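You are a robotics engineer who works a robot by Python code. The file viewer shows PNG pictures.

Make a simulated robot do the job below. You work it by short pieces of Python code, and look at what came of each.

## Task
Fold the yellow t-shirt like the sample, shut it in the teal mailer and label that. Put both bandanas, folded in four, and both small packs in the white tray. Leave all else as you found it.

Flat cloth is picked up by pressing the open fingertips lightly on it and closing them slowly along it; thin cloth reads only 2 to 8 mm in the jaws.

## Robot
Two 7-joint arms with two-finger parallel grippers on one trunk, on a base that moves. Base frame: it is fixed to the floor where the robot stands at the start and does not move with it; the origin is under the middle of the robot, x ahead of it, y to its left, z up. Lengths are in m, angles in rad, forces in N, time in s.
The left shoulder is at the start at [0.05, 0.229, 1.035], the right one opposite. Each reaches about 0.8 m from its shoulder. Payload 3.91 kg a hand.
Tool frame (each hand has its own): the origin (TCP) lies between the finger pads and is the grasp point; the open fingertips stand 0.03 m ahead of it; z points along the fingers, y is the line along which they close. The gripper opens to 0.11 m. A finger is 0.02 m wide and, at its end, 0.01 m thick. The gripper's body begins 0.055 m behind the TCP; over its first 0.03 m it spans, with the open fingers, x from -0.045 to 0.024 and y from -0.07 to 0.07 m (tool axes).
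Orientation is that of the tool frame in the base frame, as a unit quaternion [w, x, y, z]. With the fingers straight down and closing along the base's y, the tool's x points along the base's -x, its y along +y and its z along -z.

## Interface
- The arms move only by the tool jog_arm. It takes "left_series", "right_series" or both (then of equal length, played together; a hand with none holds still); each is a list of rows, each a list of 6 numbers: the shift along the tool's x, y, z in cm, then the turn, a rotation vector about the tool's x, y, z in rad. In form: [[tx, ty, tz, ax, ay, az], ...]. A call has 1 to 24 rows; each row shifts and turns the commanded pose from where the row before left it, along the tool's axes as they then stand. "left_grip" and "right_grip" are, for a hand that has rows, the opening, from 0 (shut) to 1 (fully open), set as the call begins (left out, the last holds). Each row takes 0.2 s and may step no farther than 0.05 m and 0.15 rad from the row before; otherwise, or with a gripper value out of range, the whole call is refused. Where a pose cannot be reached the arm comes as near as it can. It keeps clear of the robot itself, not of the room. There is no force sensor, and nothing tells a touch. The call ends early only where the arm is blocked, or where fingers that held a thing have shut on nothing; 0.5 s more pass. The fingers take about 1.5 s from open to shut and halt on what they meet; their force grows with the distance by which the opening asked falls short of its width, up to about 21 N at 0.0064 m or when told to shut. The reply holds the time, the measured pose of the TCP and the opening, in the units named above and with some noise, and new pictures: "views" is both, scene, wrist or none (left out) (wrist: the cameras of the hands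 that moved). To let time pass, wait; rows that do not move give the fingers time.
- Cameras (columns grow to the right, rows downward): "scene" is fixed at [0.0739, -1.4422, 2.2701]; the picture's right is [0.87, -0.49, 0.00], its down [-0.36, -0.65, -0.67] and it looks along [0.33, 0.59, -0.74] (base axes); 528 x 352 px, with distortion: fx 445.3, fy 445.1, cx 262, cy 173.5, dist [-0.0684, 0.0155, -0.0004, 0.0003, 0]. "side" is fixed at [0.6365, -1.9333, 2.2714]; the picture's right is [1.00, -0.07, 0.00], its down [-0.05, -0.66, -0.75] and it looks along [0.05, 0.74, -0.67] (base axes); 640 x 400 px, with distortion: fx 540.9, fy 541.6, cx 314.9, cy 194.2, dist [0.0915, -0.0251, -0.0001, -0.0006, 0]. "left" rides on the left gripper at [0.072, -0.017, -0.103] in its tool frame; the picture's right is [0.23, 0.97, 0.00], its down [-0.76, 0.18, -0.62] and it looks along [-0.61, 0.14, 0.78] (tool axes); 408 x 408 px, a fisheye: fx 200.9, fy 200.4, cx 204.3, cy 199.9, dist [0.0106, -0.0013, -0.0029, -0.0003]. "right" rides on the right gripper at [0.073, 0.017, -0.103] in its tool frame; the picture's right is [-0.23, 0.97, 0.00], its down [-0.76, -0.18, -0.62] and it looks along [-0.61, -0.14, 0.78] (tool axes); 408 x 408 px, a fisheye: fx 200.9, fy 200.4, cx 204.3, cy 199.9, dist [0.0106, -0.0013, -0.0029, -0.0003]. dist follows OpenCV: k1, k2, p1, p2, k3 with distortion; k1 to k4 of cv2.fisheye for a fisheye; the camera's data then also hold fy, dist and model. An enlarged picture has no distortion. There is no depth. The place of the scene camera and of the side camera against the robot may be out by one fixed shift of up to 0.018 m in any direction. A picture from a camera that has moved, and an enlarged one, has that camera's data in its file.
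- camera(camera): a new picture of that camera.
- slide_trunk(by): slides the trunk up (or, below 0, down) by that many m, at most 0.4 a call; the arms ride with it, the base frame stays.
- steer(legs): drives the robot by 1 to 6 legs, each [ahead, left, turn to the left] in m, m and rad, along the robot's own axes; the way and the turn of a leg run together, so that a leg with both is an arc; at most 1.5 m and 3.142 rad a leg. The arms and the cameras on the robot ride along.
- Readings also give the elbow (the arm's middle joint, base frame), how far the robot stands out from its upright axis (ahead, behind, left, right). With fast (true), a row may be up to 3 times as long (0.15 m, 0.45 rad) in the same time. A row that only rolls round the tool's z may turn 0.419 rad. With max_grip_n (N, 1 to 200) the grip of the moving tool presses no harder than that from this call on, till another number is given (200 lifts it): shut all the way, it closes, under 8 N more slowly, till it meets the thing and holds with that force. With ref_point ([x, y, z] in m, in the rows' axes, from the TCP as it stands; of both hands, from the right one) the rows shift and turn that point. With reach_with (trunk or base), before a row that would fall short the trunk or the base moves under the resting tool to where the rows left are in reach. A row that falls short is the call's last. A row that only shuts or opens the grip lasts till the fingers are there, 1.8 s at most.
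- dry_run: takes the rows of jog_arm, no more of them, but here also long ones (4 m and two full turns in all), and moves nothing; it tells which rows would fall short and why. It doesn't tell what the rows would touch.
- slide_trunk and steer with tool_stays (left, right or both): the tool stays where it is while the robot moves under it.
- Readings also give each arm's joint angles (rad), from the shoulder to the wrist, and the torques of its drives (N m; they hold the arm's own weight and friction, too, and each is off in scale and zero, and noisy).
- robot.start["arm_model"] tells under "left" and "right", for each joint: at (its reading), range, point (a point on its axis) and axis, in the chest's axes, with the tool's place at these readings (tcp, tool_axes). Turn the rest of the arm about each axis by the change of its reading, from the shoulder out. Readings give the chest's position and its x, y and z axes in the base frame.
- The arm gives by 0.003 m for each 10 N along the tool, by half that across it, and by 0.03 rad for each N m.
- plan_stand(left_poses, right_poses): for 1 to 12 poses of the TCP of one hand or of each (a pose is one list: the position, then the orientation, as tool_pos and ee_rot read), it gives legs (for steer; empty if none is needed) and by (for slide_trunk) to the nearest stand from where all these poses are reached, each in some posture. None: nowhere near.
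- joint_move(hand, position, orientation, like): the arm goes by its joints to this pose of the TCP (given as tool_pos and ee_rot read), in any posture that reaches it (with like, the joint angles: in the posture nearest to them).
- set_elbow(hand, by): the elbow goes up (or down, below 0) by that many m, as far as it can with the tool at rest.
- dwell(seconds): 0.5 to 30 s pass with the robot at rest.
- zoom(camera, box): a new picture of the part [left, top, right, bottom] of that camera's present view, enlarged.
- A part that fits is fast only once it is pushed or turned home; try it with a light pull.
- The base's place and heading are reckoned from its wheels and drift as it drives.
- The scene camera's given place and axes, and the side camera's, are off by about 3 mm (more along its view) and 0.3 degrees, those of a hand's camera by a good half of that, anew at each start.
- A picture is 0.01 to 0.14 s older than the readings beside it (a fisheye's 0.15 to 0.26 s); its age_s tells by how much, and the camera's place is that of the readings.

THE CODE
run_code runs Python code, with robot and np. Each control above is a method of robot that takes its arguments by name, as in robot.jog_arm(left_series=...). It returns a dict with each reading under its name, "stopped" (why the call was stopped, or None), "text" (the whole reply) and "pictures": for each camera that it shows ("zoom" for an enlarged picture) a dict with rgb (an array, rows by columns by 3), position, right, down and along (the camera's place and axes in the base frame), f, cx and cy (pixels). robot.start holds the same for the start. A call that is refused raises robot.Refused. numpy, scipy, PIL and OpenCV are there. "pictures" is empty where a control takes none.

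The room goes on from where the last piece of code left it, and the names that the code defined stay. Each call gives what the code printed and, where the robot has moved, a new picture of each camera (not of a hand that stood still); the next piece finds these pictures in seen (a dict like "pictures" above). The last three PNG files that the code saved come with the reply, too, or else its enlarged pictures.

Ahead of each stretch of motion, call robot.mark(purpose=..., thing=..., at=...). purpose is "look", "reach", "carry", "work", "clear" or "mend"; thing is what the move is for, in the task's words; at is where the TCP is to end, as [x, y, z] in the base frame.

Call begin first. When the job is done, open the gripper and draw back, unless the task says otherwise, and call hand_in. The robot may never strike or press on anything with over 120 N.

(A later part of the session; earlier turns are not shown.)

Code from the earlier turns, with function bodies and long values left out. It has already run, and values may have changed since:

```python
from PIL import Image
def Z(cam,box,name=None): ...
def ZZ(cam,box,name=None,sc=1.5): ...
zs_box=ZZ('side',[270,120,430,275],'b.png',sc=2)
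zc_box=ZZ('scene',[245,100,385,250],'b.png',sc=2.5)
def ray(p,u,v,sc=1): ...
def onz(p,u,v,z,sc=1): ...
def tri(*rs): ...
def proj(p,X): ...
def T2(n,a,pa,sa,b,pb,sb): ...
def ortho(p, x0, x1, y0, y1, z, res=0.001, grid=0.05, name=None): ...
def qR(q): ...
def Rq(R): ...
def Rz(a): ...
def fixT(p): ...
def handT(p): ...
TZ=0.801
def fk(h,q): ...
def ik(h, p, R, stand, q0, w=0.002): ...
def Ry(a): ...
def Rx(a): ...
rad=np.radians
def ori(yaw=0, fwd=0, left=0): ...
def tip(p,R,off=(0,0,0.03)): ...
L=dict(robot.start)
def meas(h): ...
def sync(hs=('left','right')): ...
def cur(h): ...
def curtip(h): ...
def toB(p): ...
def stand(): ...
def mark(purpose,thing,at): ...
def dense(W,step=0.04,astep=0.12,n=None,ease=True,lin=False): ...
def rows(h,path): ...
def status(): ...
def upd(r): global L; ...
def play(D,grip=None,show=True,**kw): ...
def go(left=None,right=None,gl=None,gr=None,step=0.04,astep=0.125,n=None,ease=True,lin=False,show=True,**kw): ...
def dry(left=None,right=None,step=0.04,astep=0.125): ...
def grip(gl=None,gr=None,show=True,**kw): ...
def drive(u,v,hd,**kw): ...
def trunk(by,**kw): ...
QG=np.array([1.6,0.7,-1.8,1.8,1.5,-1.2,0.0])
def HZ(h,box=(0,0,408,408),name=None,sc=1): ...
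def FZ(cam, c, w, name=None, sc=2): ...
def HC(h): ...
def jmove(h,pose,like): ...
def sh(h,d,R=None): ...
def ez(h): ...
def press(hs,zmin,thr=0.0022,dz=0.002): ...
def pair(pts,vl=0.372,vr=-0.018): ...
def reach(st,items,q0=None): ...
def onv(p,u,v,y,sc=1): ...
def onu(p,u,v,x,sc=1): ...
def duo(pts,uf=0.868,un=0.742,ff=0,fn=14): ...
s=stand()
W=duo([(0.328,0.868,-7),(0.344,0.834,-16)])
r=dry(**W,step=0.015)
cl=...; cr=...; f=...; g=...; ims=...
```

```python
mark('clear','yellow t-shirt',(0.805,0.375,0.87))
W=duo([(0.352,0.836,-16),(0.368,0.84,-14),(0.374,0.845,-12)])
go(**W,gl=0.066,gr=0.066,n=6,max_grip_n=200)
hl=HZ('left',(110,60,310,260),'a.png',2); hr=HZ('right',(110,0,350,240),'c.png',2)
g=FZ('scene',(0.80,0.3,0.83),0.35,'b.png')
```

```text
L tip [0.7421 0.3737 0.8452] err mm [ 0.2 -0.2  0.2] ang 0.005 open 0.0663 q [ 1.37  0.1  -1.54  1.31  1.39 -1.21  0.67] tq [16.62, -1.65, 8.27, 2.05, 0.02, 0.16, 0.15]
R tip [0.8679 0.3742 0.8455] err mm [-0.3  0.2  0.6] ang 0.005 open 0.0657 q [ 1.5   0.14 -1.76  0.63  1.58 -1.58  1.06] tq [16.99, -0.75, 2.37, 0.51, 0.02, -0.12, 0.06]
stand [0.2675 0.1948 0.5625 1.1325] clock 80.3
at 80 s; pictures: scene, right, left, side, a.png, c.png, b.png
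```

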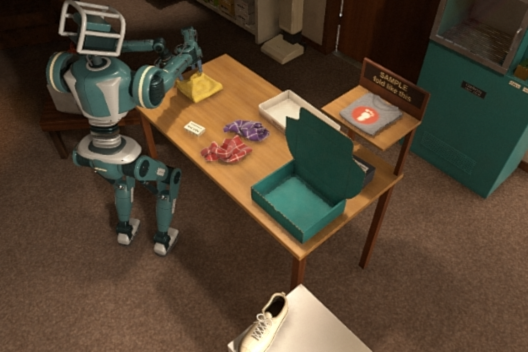

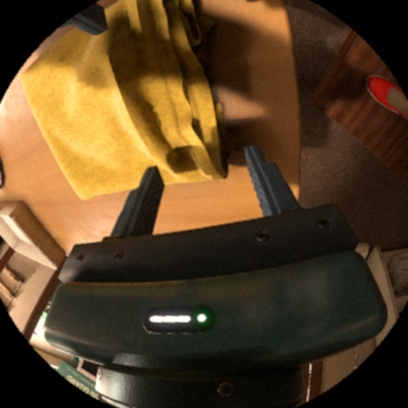

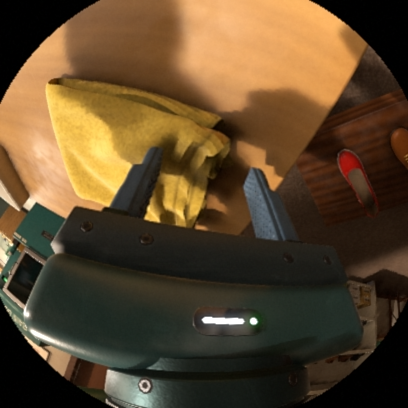

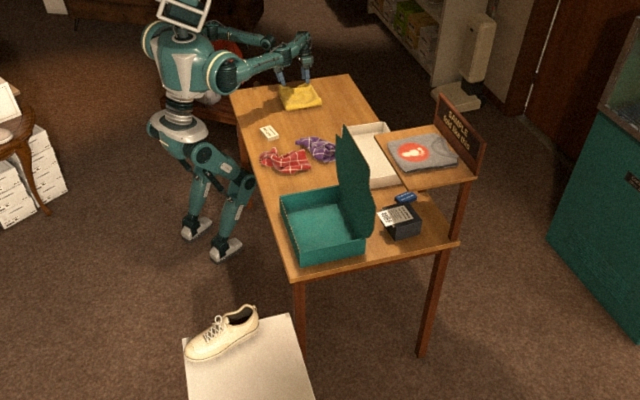

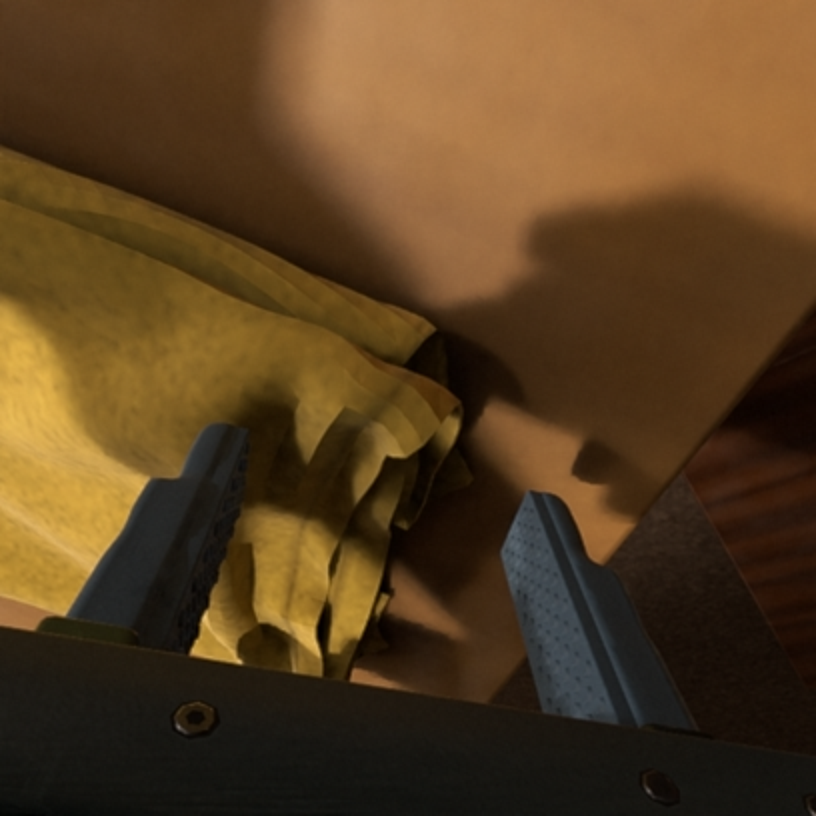

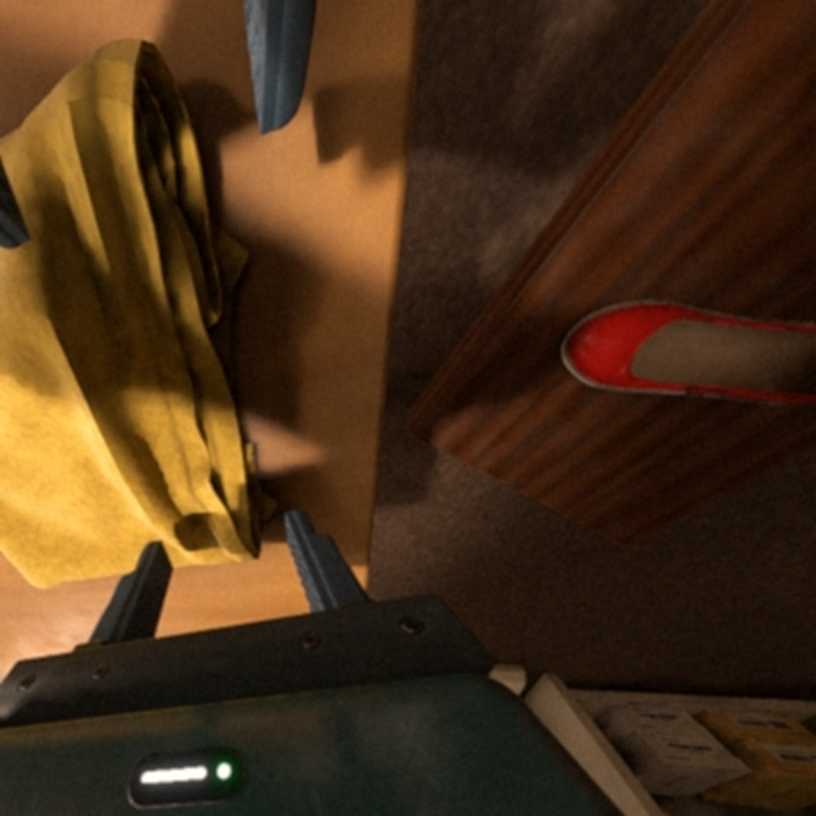

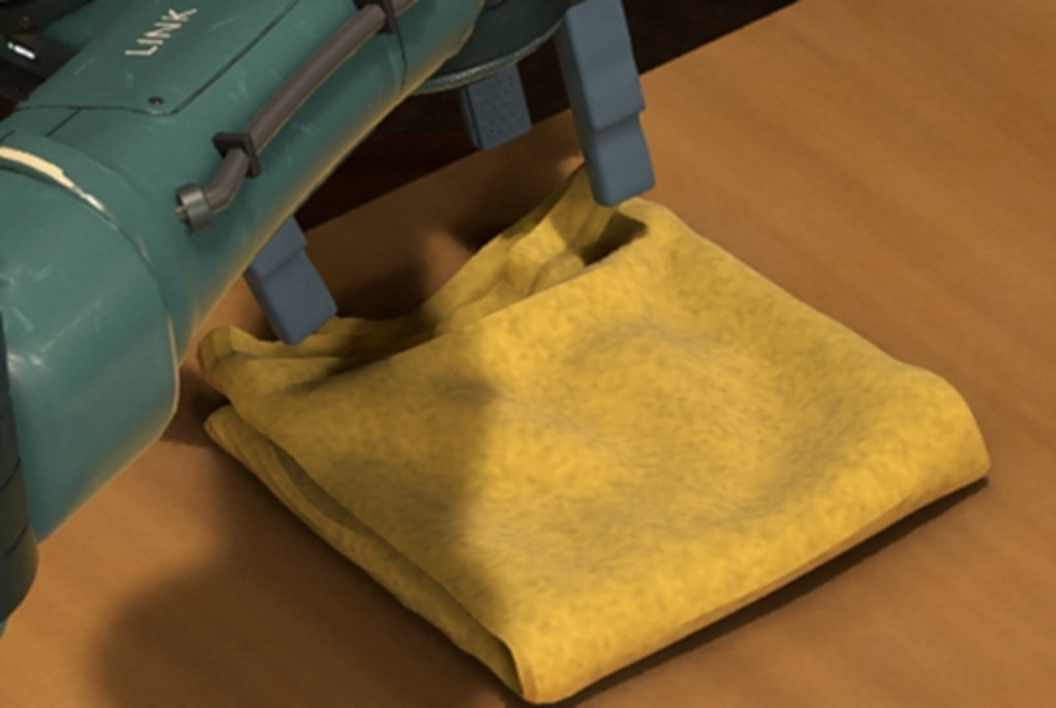

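```python
mark('reach','yellow t-shirt',(0.805,0.374,0.837))
W=duo([(0.369,0.807,-10)],uf=0.870,un=0.741)
go(**W,gl=0.06,gr=0.06,step=0.01)
press(('left','right'),0.798,thr=0.002)
grip(0,0,max_grip_n=7.5)
hl=HZ('left',(110,60,310,260),'a.png',2); hr=HZ('right',(80,0,320,240),'c.png',2)
g=FZ('scene',(0.80,0.3,0.83),0.35,'b.png')
```

```text
L tip [0.7402 0.369  0.8086] err mm [-0.8  0.1  1.6] ang 0.004 open 0.0605 q [ 1.31  0.06 -1.58  1.27  1.32 -1.17  0.69] tq [15.45, -3.08, 8.06, 2.42, 0.03, 0.23, 0.01]
R tip [0.8698 0.3697 0.8105] err mm [-0.2  0.6  3.6] ang 0.005 open 0.0592 q [ 1.44  0.16 -1.74  0.64  1.56 -1.5   1.05] tq [13.18, -1.17, 1.5, 0.86, 0.01, 0.47, 0.12]
stand [0.2674 0.1949 0.5625 1.1326] clock 81.8
[('left', np.float64(0.805), np.float64(3.5), [12.52, -1.29, 6.94, 1.03])]
L tip [0.7406 0.3671 0.8088] err mm [-0.6 -1.7  3.7] ang 0.009 open 0.0074 q [ 1.31  0.06 -1.58  1.27  1.31 -1.17  0.68] tq [13.4, -0.15, 6.04, 1.75, -0.12, -0.43, 0.01]
R tip [0.8704 0.369  0.8105] err mm [ 0.3 -0.1  3.5] ang 0.004 open 0.0139 q [ 1.44  0.16 -1.73  0.64  1.54 -1.51  1.05] tq [13.37, -1.22, 1.36, 1.0, 0.22, 0.38, 0.04]
stand [0.2674 0.1949 0.5625 1.1324] clock 87.3
at 88 s; pictures: scene, right, left, side, a.png, c.png, b.png
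```

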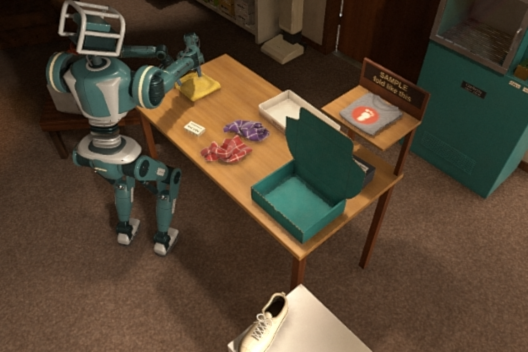

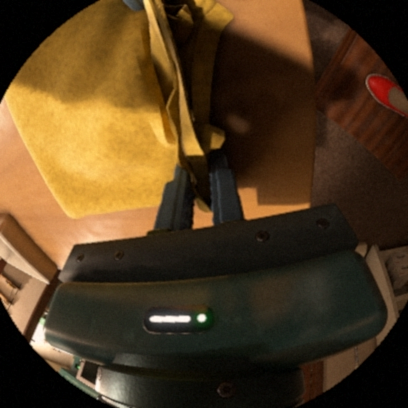

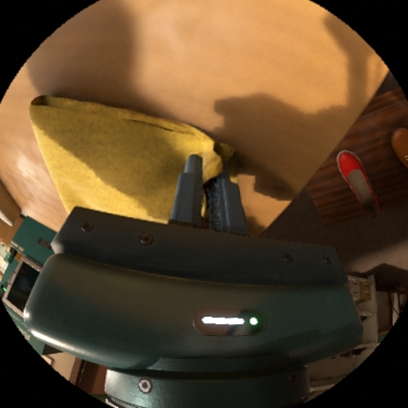

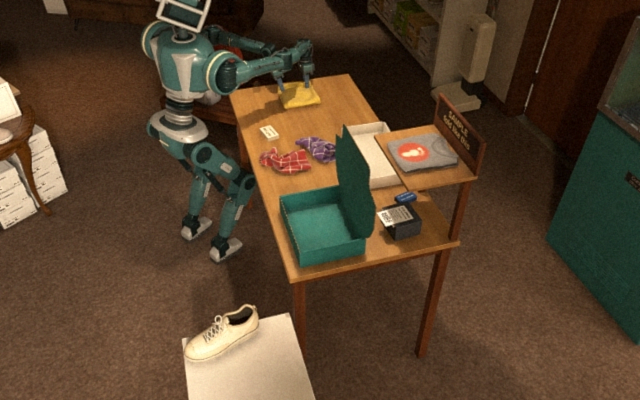

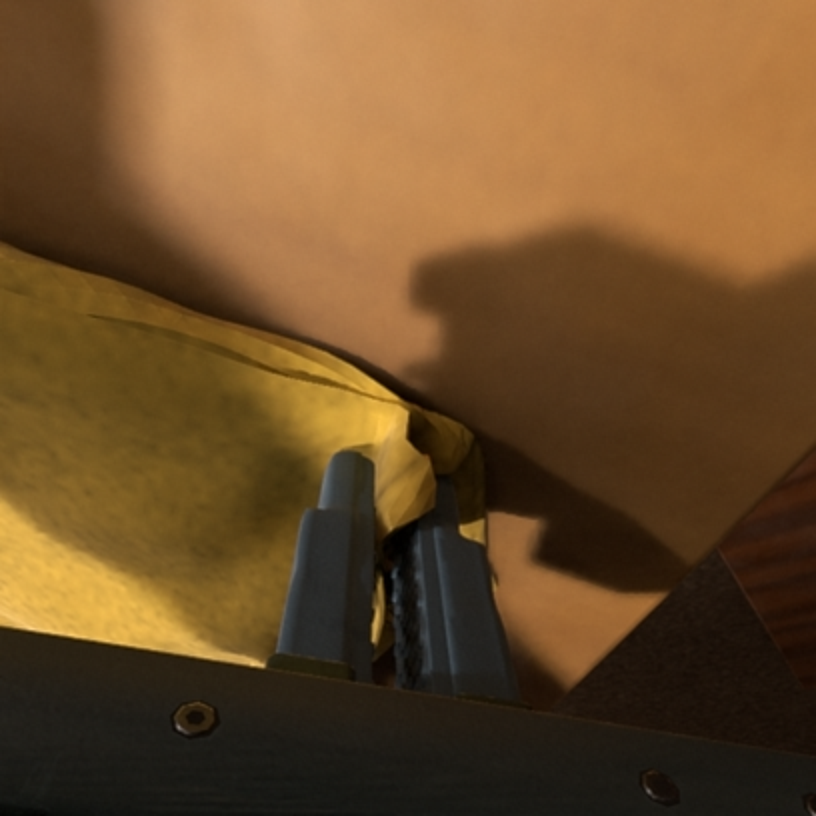

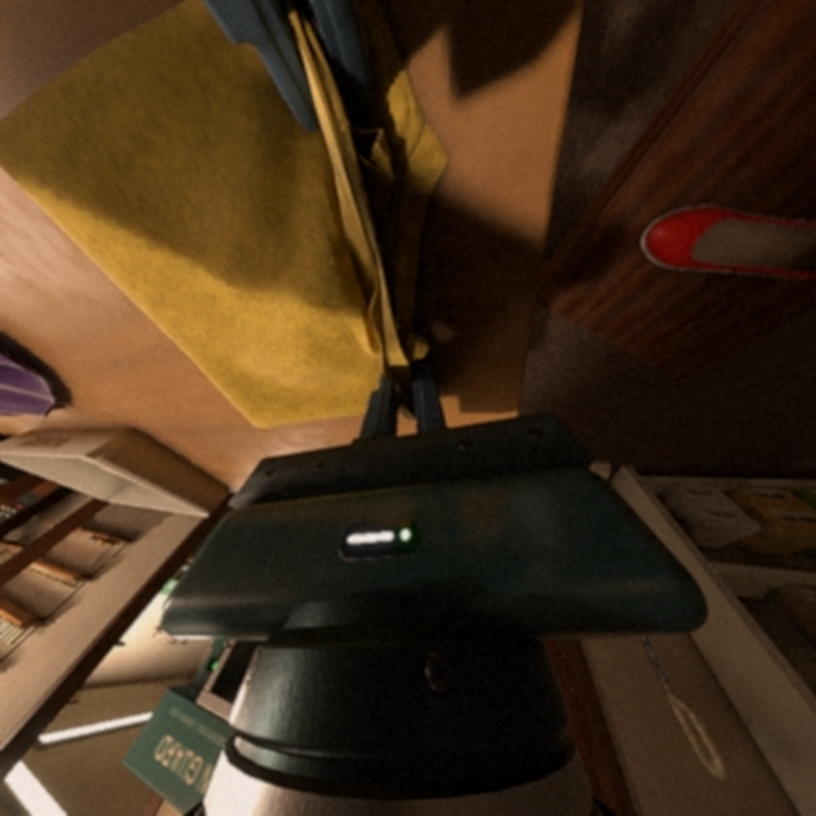

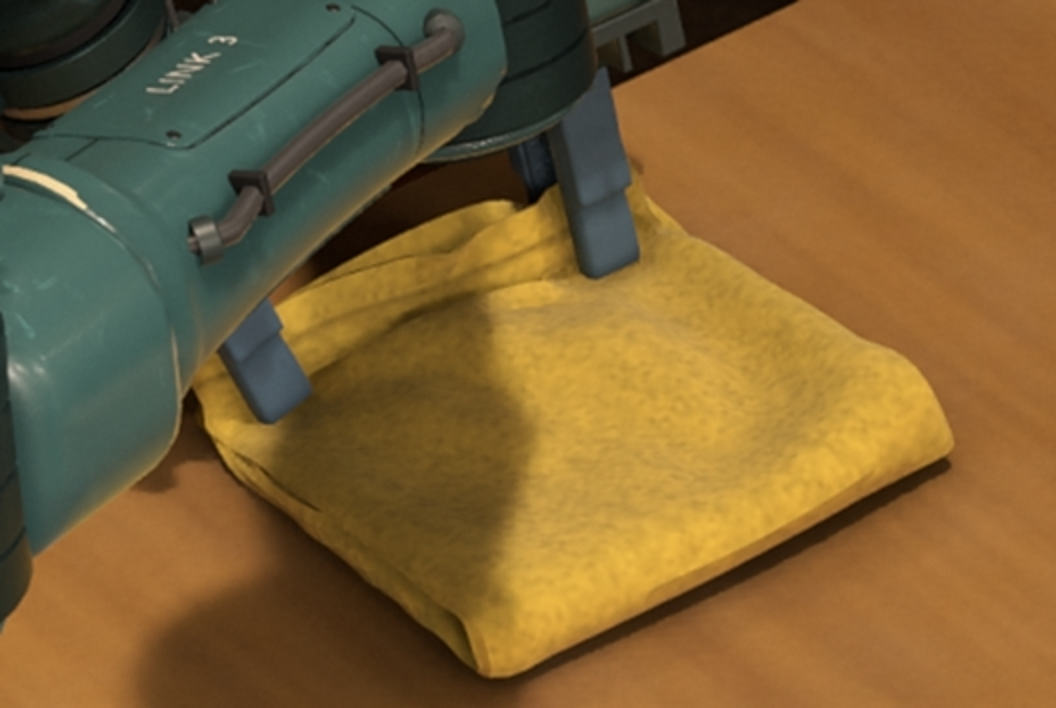

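```python
mark('carry','yellow t-shirt',(0.805,0.36,0.87))
go(**duo([(0.365,0.835,-8)],uf=0.870,un=0.741),step=0.01)
hl=HZ('left',(150,100,290,240),'a.png',2); hr=HZ('right',(130,0,290,200),'c.png',2)
g=FZ('side',(0.76,0.36,0.82),0.25,'b.png')
```

```text
L tip [0.7412 0.3655 0.8357] err mm [0.2 0.6 0.7] ang 0.006 open 0.0062 q [ 1.36  0.05 -1.56  1.31  1.31 -1.24  0.72] tq [16.24, -1.9, 9.38, 1.44, 0.05, 0.05, -0.05]
R tip [0.8703 0.3655 0.8351] err mm [0.2 0.6 0.1] ang 0.005 open 0.0087 q [ 1.48  0.24 -1.7   0.77  1.55 -1.53  1.1 ] tq [16.59, -1.12, 2.92, 0.37, -0.03, -0.15, 0.01]
stand [0.2674 0.1949 0.5625 1.1322] clock 88.9
at 90 s; pictures: scene, right, left, side, a.png, c.png, b.png
```

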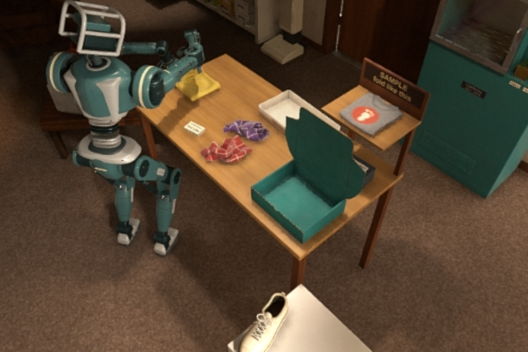

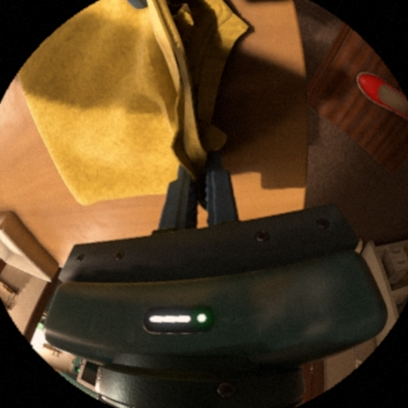

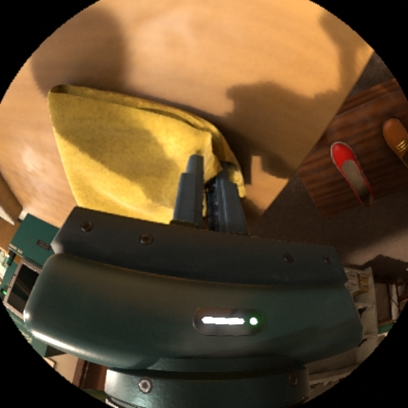

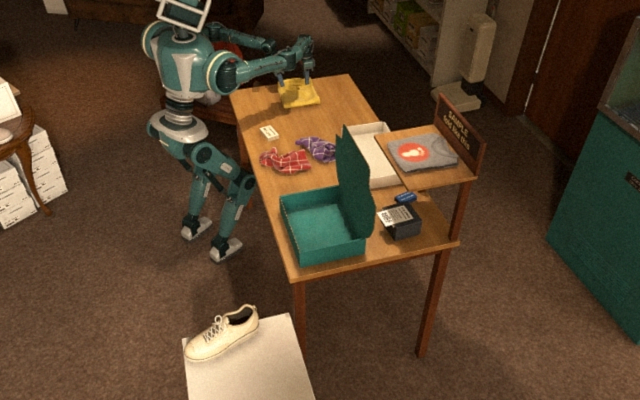

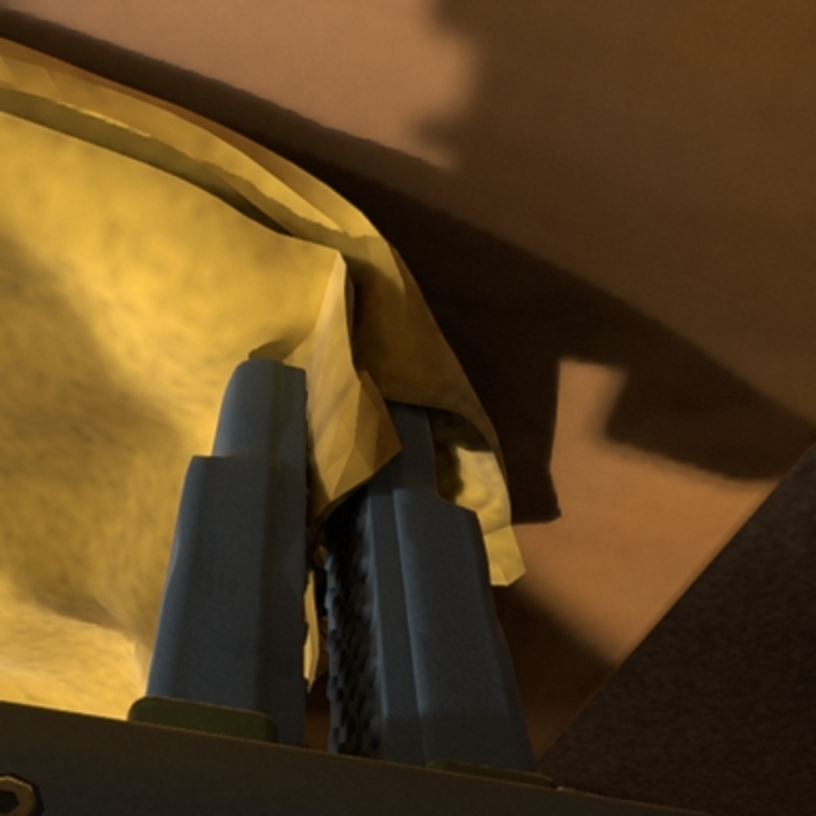

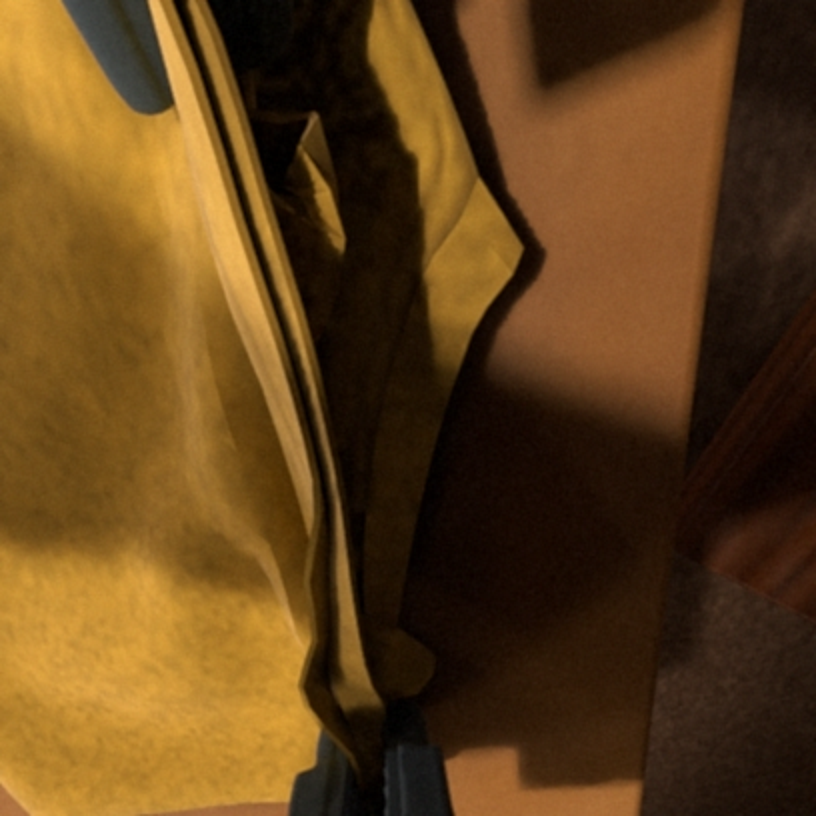

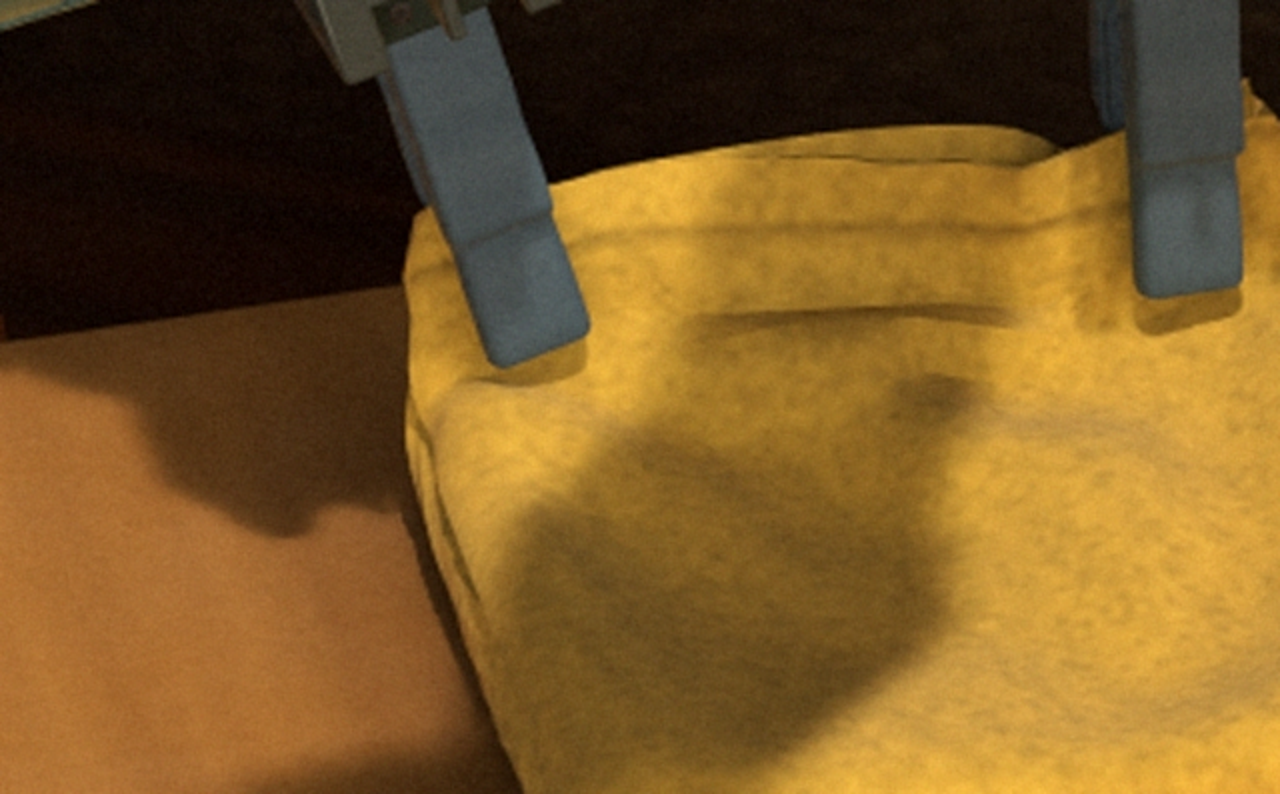

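```python
go(**duo([(0.352,0.885,-5)],uf=0.870,un=0.741),step=0.012)
hl=HZ('left',(150,100,290,240),'a.png',2); hr=HZ('right',(130,0,290,200),'c.png',2)
g=FZ('scene',(0.78,0.33,0.85),0.3,'b.png')
```

```text
L tip [0.7404 0.352  0.8851] err mm [-0.7 -0.   0.1] ang 0.005 open 0.0059 q [ 1.45  0.01 -1.52  1.34  1.33 -1.35  0.78] tq [16.52, -0.79, 9.04, 0.86, -0.1, 0.19, -0.02]
R tip [0.8701 0.3526 0.8853] err mm [0.1 0.8 0.3] ang 0.006 open 0.0087 q [ 1.55  0.36 -1.64  0.95  1.56 -1.58  1.15] tq [16.72, -1.22, 3.86, 0.6, 0.02, -0.18, -0.02]
stand [0.2675 0.1948 0.5625 1.1322] clock 92.2
at 93 s; pictures: scene, right, left, side, a.png, c.png, b.png
```

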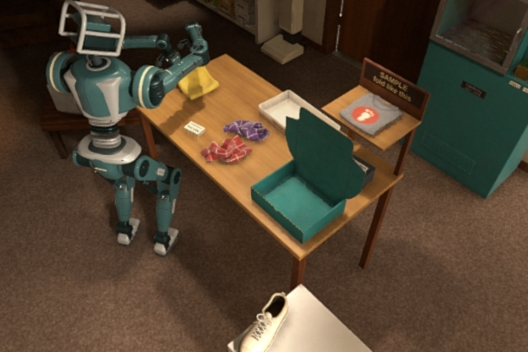

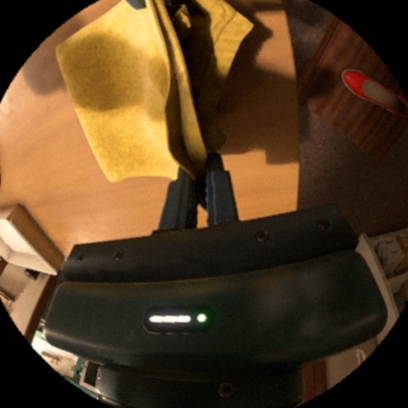

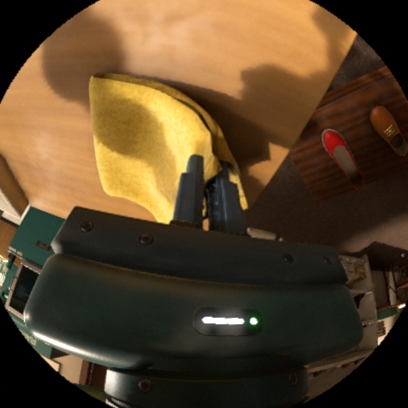

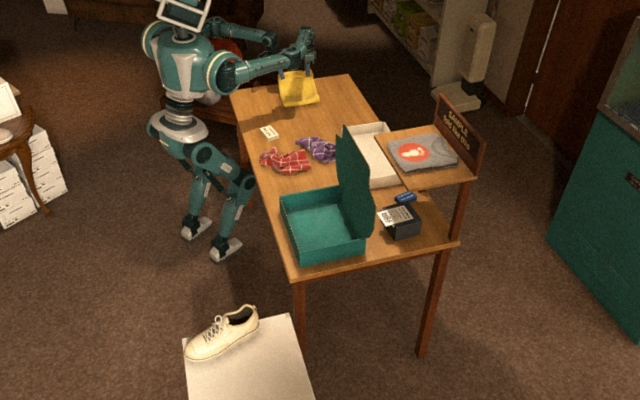

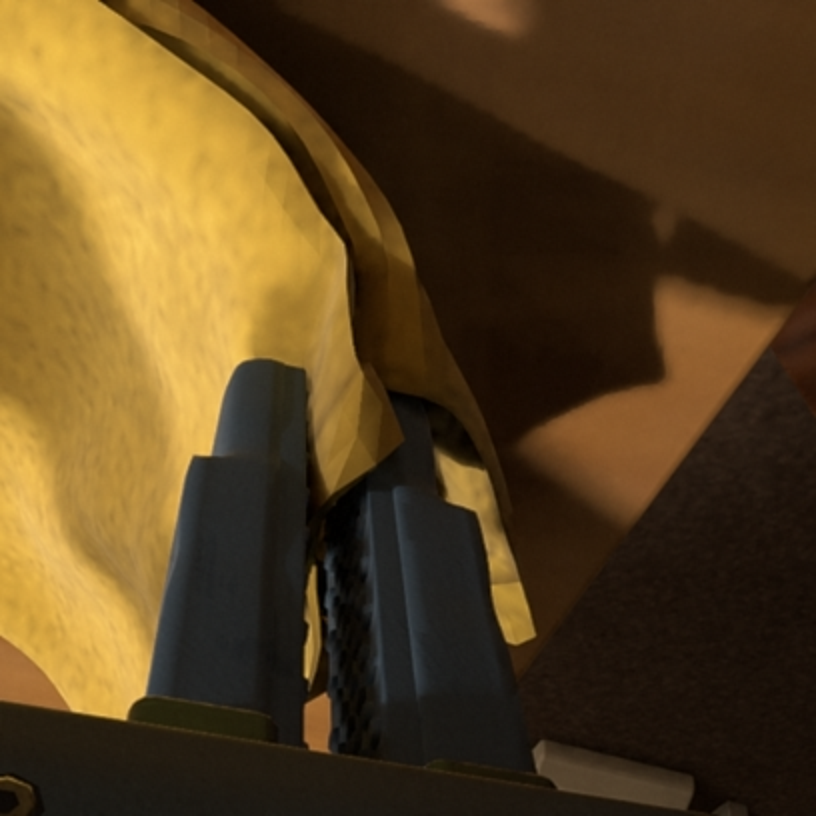

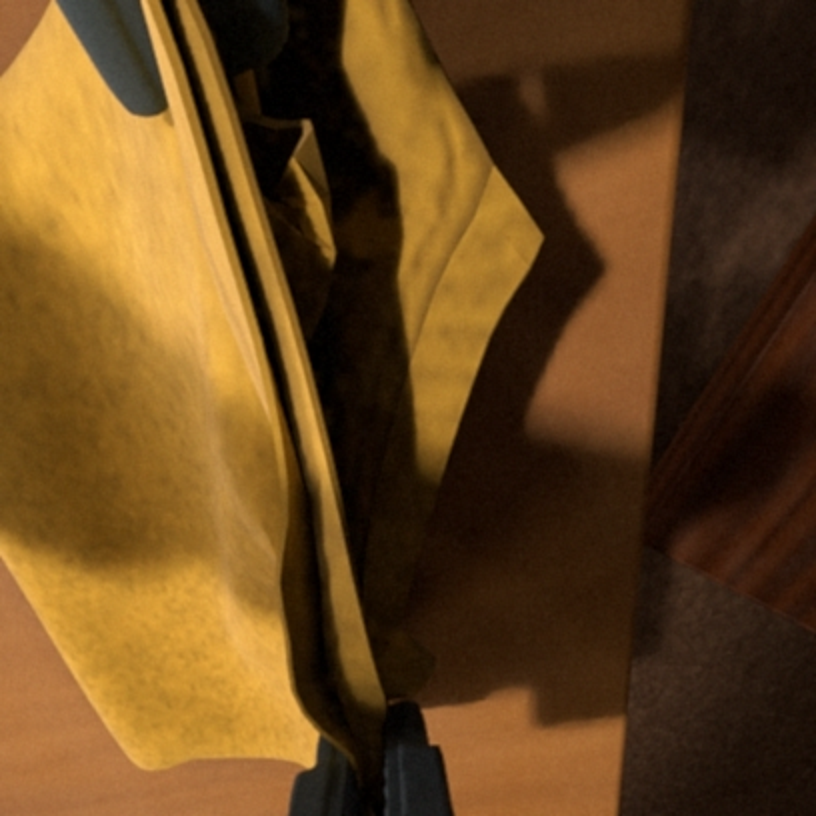

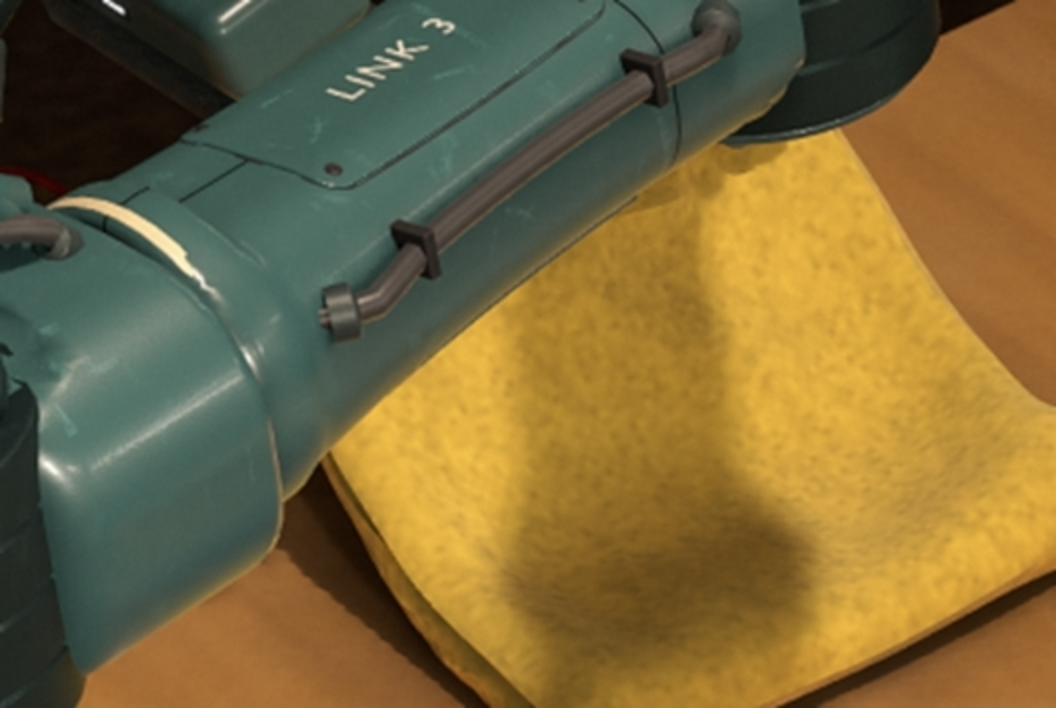

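```python
A,B=fixT(zs_box),fixT(zc_box)
T2('box FL top',A,(279,390),2,B,(283,512),2.5)
T2('box FR top',A,(383,681),2,B,(587,778),2.5)
T2('box FR bot',A,(386,757),2,B,(585,848),2.5)
T2('box BR top',A,(722,606),2,B,(840,586),2.5)
T2('box BR bot',A,(717,685),2,B,(829,659),2.5)
T2('box BL top',A,(583,334),2,B,(532,348),2.5)
T2('wing L tip',A,(569,69),2,B,(488,97),2.5)
T2('wing L root',A,(597,92),2,B,(561,116),2.5)
T2('wing R tip',A,(775,443),2,B,(957,424),2.5)
T2('wing R root',A,(740,335),2,B,(879,338),2.5)
T2('flap L',A,(610,21),2,B,(580,43),2.5)
def cost(st,items):
    w=0
    for h,pose in items:
        q=QG.copy(); q[6]=1.0
        q,e,pts=ik(h,*pose,st,q); w=max(w,e+max(0,0.45-q[3])*0.01)
    return w
for lend in (0,-12):
  print('lean',lend)
  for u0 in (0.14,0.19,0.24):
    v0=(-0.43-0.221*u0)/0.975
    o=[]
    for hd in (-10,-15,-20,-25,-30):
        it=[]
        for v,z,l in ((-0.50,1.07,0),(-0.54,0.99,0),(-0.735,0.84,lend)):
            it+=[('right',tip((0.703,v,z),ori(0,4,l))),('left',tip((0.574,v,z),ori(0,18,l)))]
        o.append(round(cost((u0,v0,rad(hd),1.13),it),4))
    print(u0,round(v0,3),o)
```

```text
box FL top [ 0.5196 -0.4956  0.8782] 0.0001
box FR top [ 0.5202 -0.7954  0.8768] 0.0014
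box FR bot [ 0.5189 -0.8019  0.806 ] 0.0007
box BR top [ 0.7596 -0.7978  0.8803] 0.0005
box BR bot [ 0.7592 -0.8022  0.8042] 0.0001
box BL top [ 0.7578 -0.4984  0.8803] 0.0016
wing L tip [ 0.7601 -0.4372  1.0827] 0.0001
wing L root [ 0.7567 -0.51    1.1139] 0.0007
wing R tip [ 0.7618 -0.8526  1.084 ] 0.0023
wing R root [ 0.7596 -0.7866  1.1146] 0.001
flap L [ 0.7616 -0.5171  1.1777] 0.0008
lean 0
0.14 -0.473 [np.float64(0.0043), np.float64(0.0102), np.float64(0.029), np.float64(0.0487), np.float64(0.0691)]
0.19 -0.484 [np.float64(0.0001), np.float64(0.0001), np.float64(0.0045), np.float64(0.0246), np.float64(0.0451)]
0.24 -0.495 [np.float64(0.0), np.float64(0.0001), np.float64(0.0001), np.float64(0.0037), np.float64(0.0239)]
lean -12
0.14 -0.473 [np.float64(0.0002), np.float64(0.0102), np.float64(0.029), np.float64(0.0487), np.float64(0.0691)]
0.19 -0.484 [np.float64(0.0001), np.float64(0.0001), np.float64(0.0045), np.float64(0.0246), np.float64(0.0451)]
0.24 -0.495 [np.float64(0.0), np.float64(0.0001), np.float64(0.0001), np.float64(0.0037), np.float64(0.0239)]
at 93 s; pictures: none, as the robot has not moved
```

```python
SEP=0.129
def duo2(c,yaw,l=0,ff=4,fn=18):
    Rr=Rz(rad(yaw)); d=Rr@np.array([SEP/2,0,0])
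    return tip(np.array(c)-d,Rr@ori(0,fn,l)),tip(np.array(c)+d,Rr@ori(0,ff,l))
def seq(lst): return dict(left=[a for a,b in lst],right=[b for a,b in lst])
s=stand(); c=np.array([s[0],s[1],0])+Rz(s[2])@np.array([0.385,0.04,1.11]); print(c)
W=seq([duo2((0.80,0.325,0.95),0,-2,1,15),duo2((0.775,0.305,1.03),5,0,2,16),duo2((0.69,0.34,1.09),22,0),duo2(c,np.degrees(s[2])+12)])
r=dry(**W,step=0.025)
if 'short' not in r['text']:
    mark('carry','yellow t-shirt',(0.638,-0.735,0.87))
    go(**W,step=0.025)
    g=FZ('scene',c-np.array([0,0,0.1]),0.6,'b.png'); g=FZ('side',c-np.array([0,0,0.1]),0.6,'a.png')
```

```text
[0.5719 0.434  1.11  ]
rows 20 every row is in reach
L tip [0.5252 0.3897 1.1098] err mm [-0.5  0.7 -0.2] ang 0.002 open 0.0059 q [ 2.15  0.33 -1.41  2.03  1.93 -1.73  1.94] tq [10.31, 2.01, 7.33, -4.03, -0.19, -0.36, 0.0]
R tip [0.6174 0.4795 1.1097] err mm [-0.8  0.5 -0.3] ang 0.006 open 0.0084 q [ 1.96  0.04 -1.44  1.25  1.84 -1.79  1.07] tq [12.79, 0.77, 4.15, -0.3, -0.12, 0.12, 0.05]
stand [0.2675 0.1948 0.5625 1.1256] clock 97.0
at 98 s; pictures: scene, right, left, side, b.png, a.png
```

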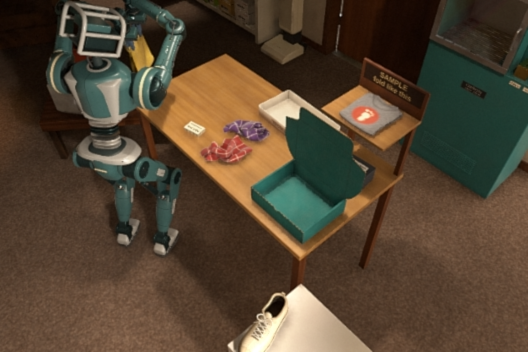

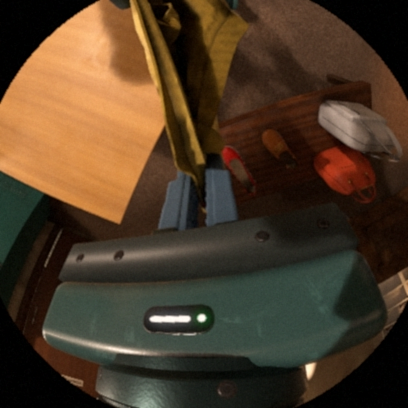

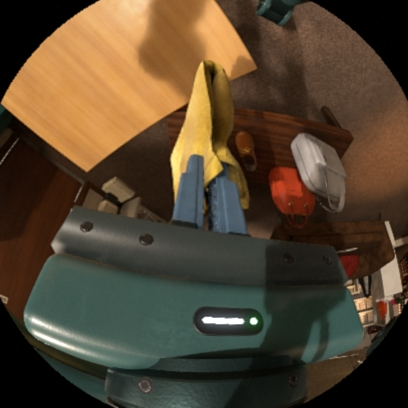

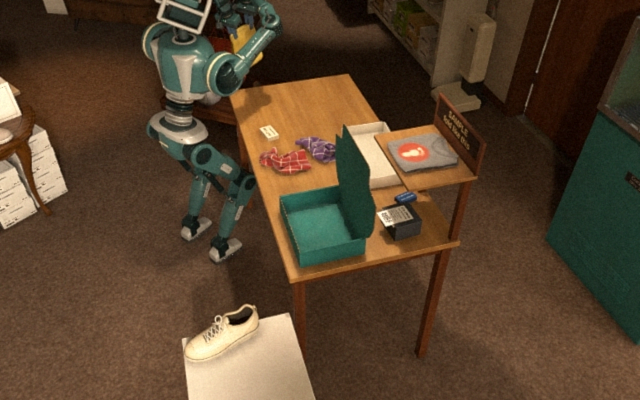

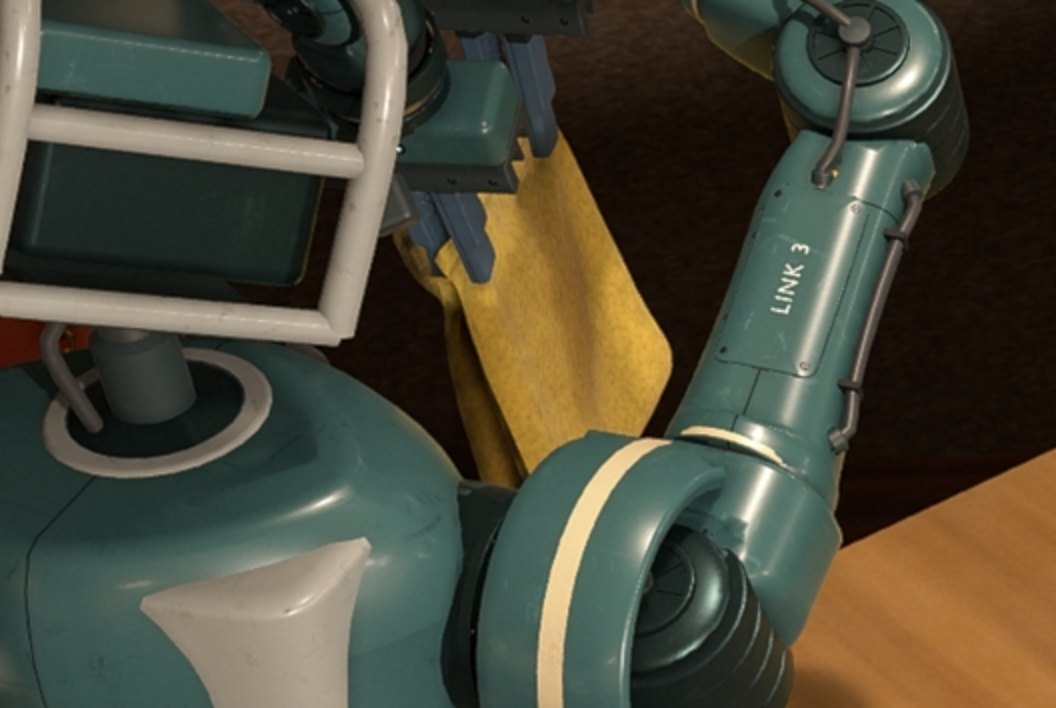

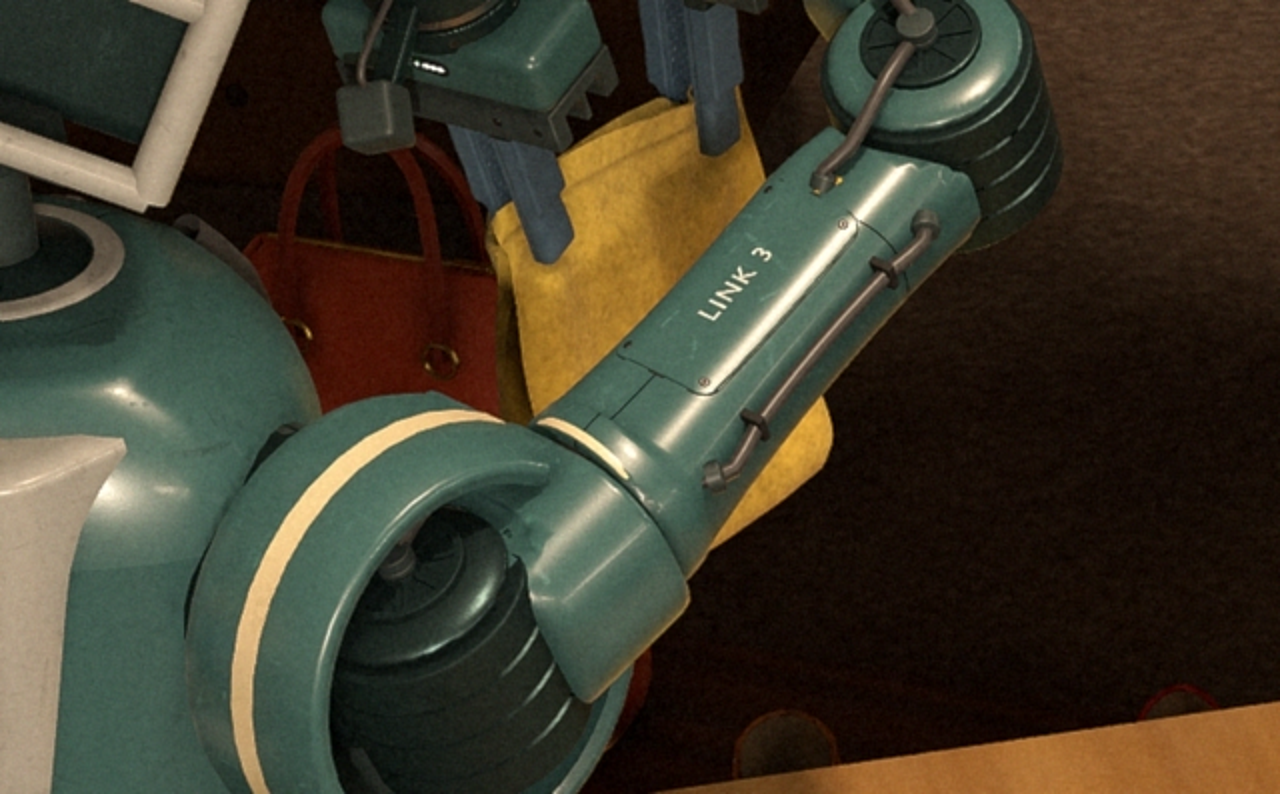

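```python
def drive2(pts,**kw):
    s=stand()[:3]; legs=[]
    for u,v,hd in pts:
        d=Rz(s[2]).T@np.array([u-s[0],v-s[1],0]); th=hd-s[2]
        w=Rz(-th/2)@d*((th/2)/np.sin(th/2) if abs(th)>1e-4 else 1)
        legs.append([float(w[0]),float(w[1]),float(th)]); s=np.array([u,v,hd])
    r=upd(robot.steer(legs=legs,**kw)); sync(); status(); return r
drive2([(0.235,0.02,rad(-12)),(0.235,-0.47,rad(-12))])
cl,cr=HC('left'),HC('right')
ims=[ortho(c,0.45,0.85,-0.85,-0.42,0.879,res=0.0007) for c in (cl,cr)]
Image.fromarray(np.hstack(ims)).save('c.png')
g=FZ('scene',(0.63,-0.56,0.98),0.65,'b.png'); f=FZ('side',(0.63,-0.56,0.98),0.65,'a.png')
```

```text
L tip [ 0.5528 -0.5138  1.1099] err mm [0. 0. 0.] ang 0.000 open 0.0059 q [ 2.15  0.33 -1.41  2.03  1.93 -1.73  1.94] tq [10.62, 1.93, 7.54, -3.98, -0.18, -0.26, 0.05]
R tip [ 0.6819 -0.5138  1.1093] err mm [0. 0. 0.] ang 0.000 open 0.0081 q [ 1.96  0.04 -1.44  1.26  1.84 -1.79  1.06] tq [13.24, 0.91, 4.24, -0.68, -0.06, 0.04, 0.07]
stand [ 0.2312 -0.4742 -0.2095  1.1255] clock 105.1
at 106 s; pictures: scene, right, left, side, c.png, b.png, a.png
```

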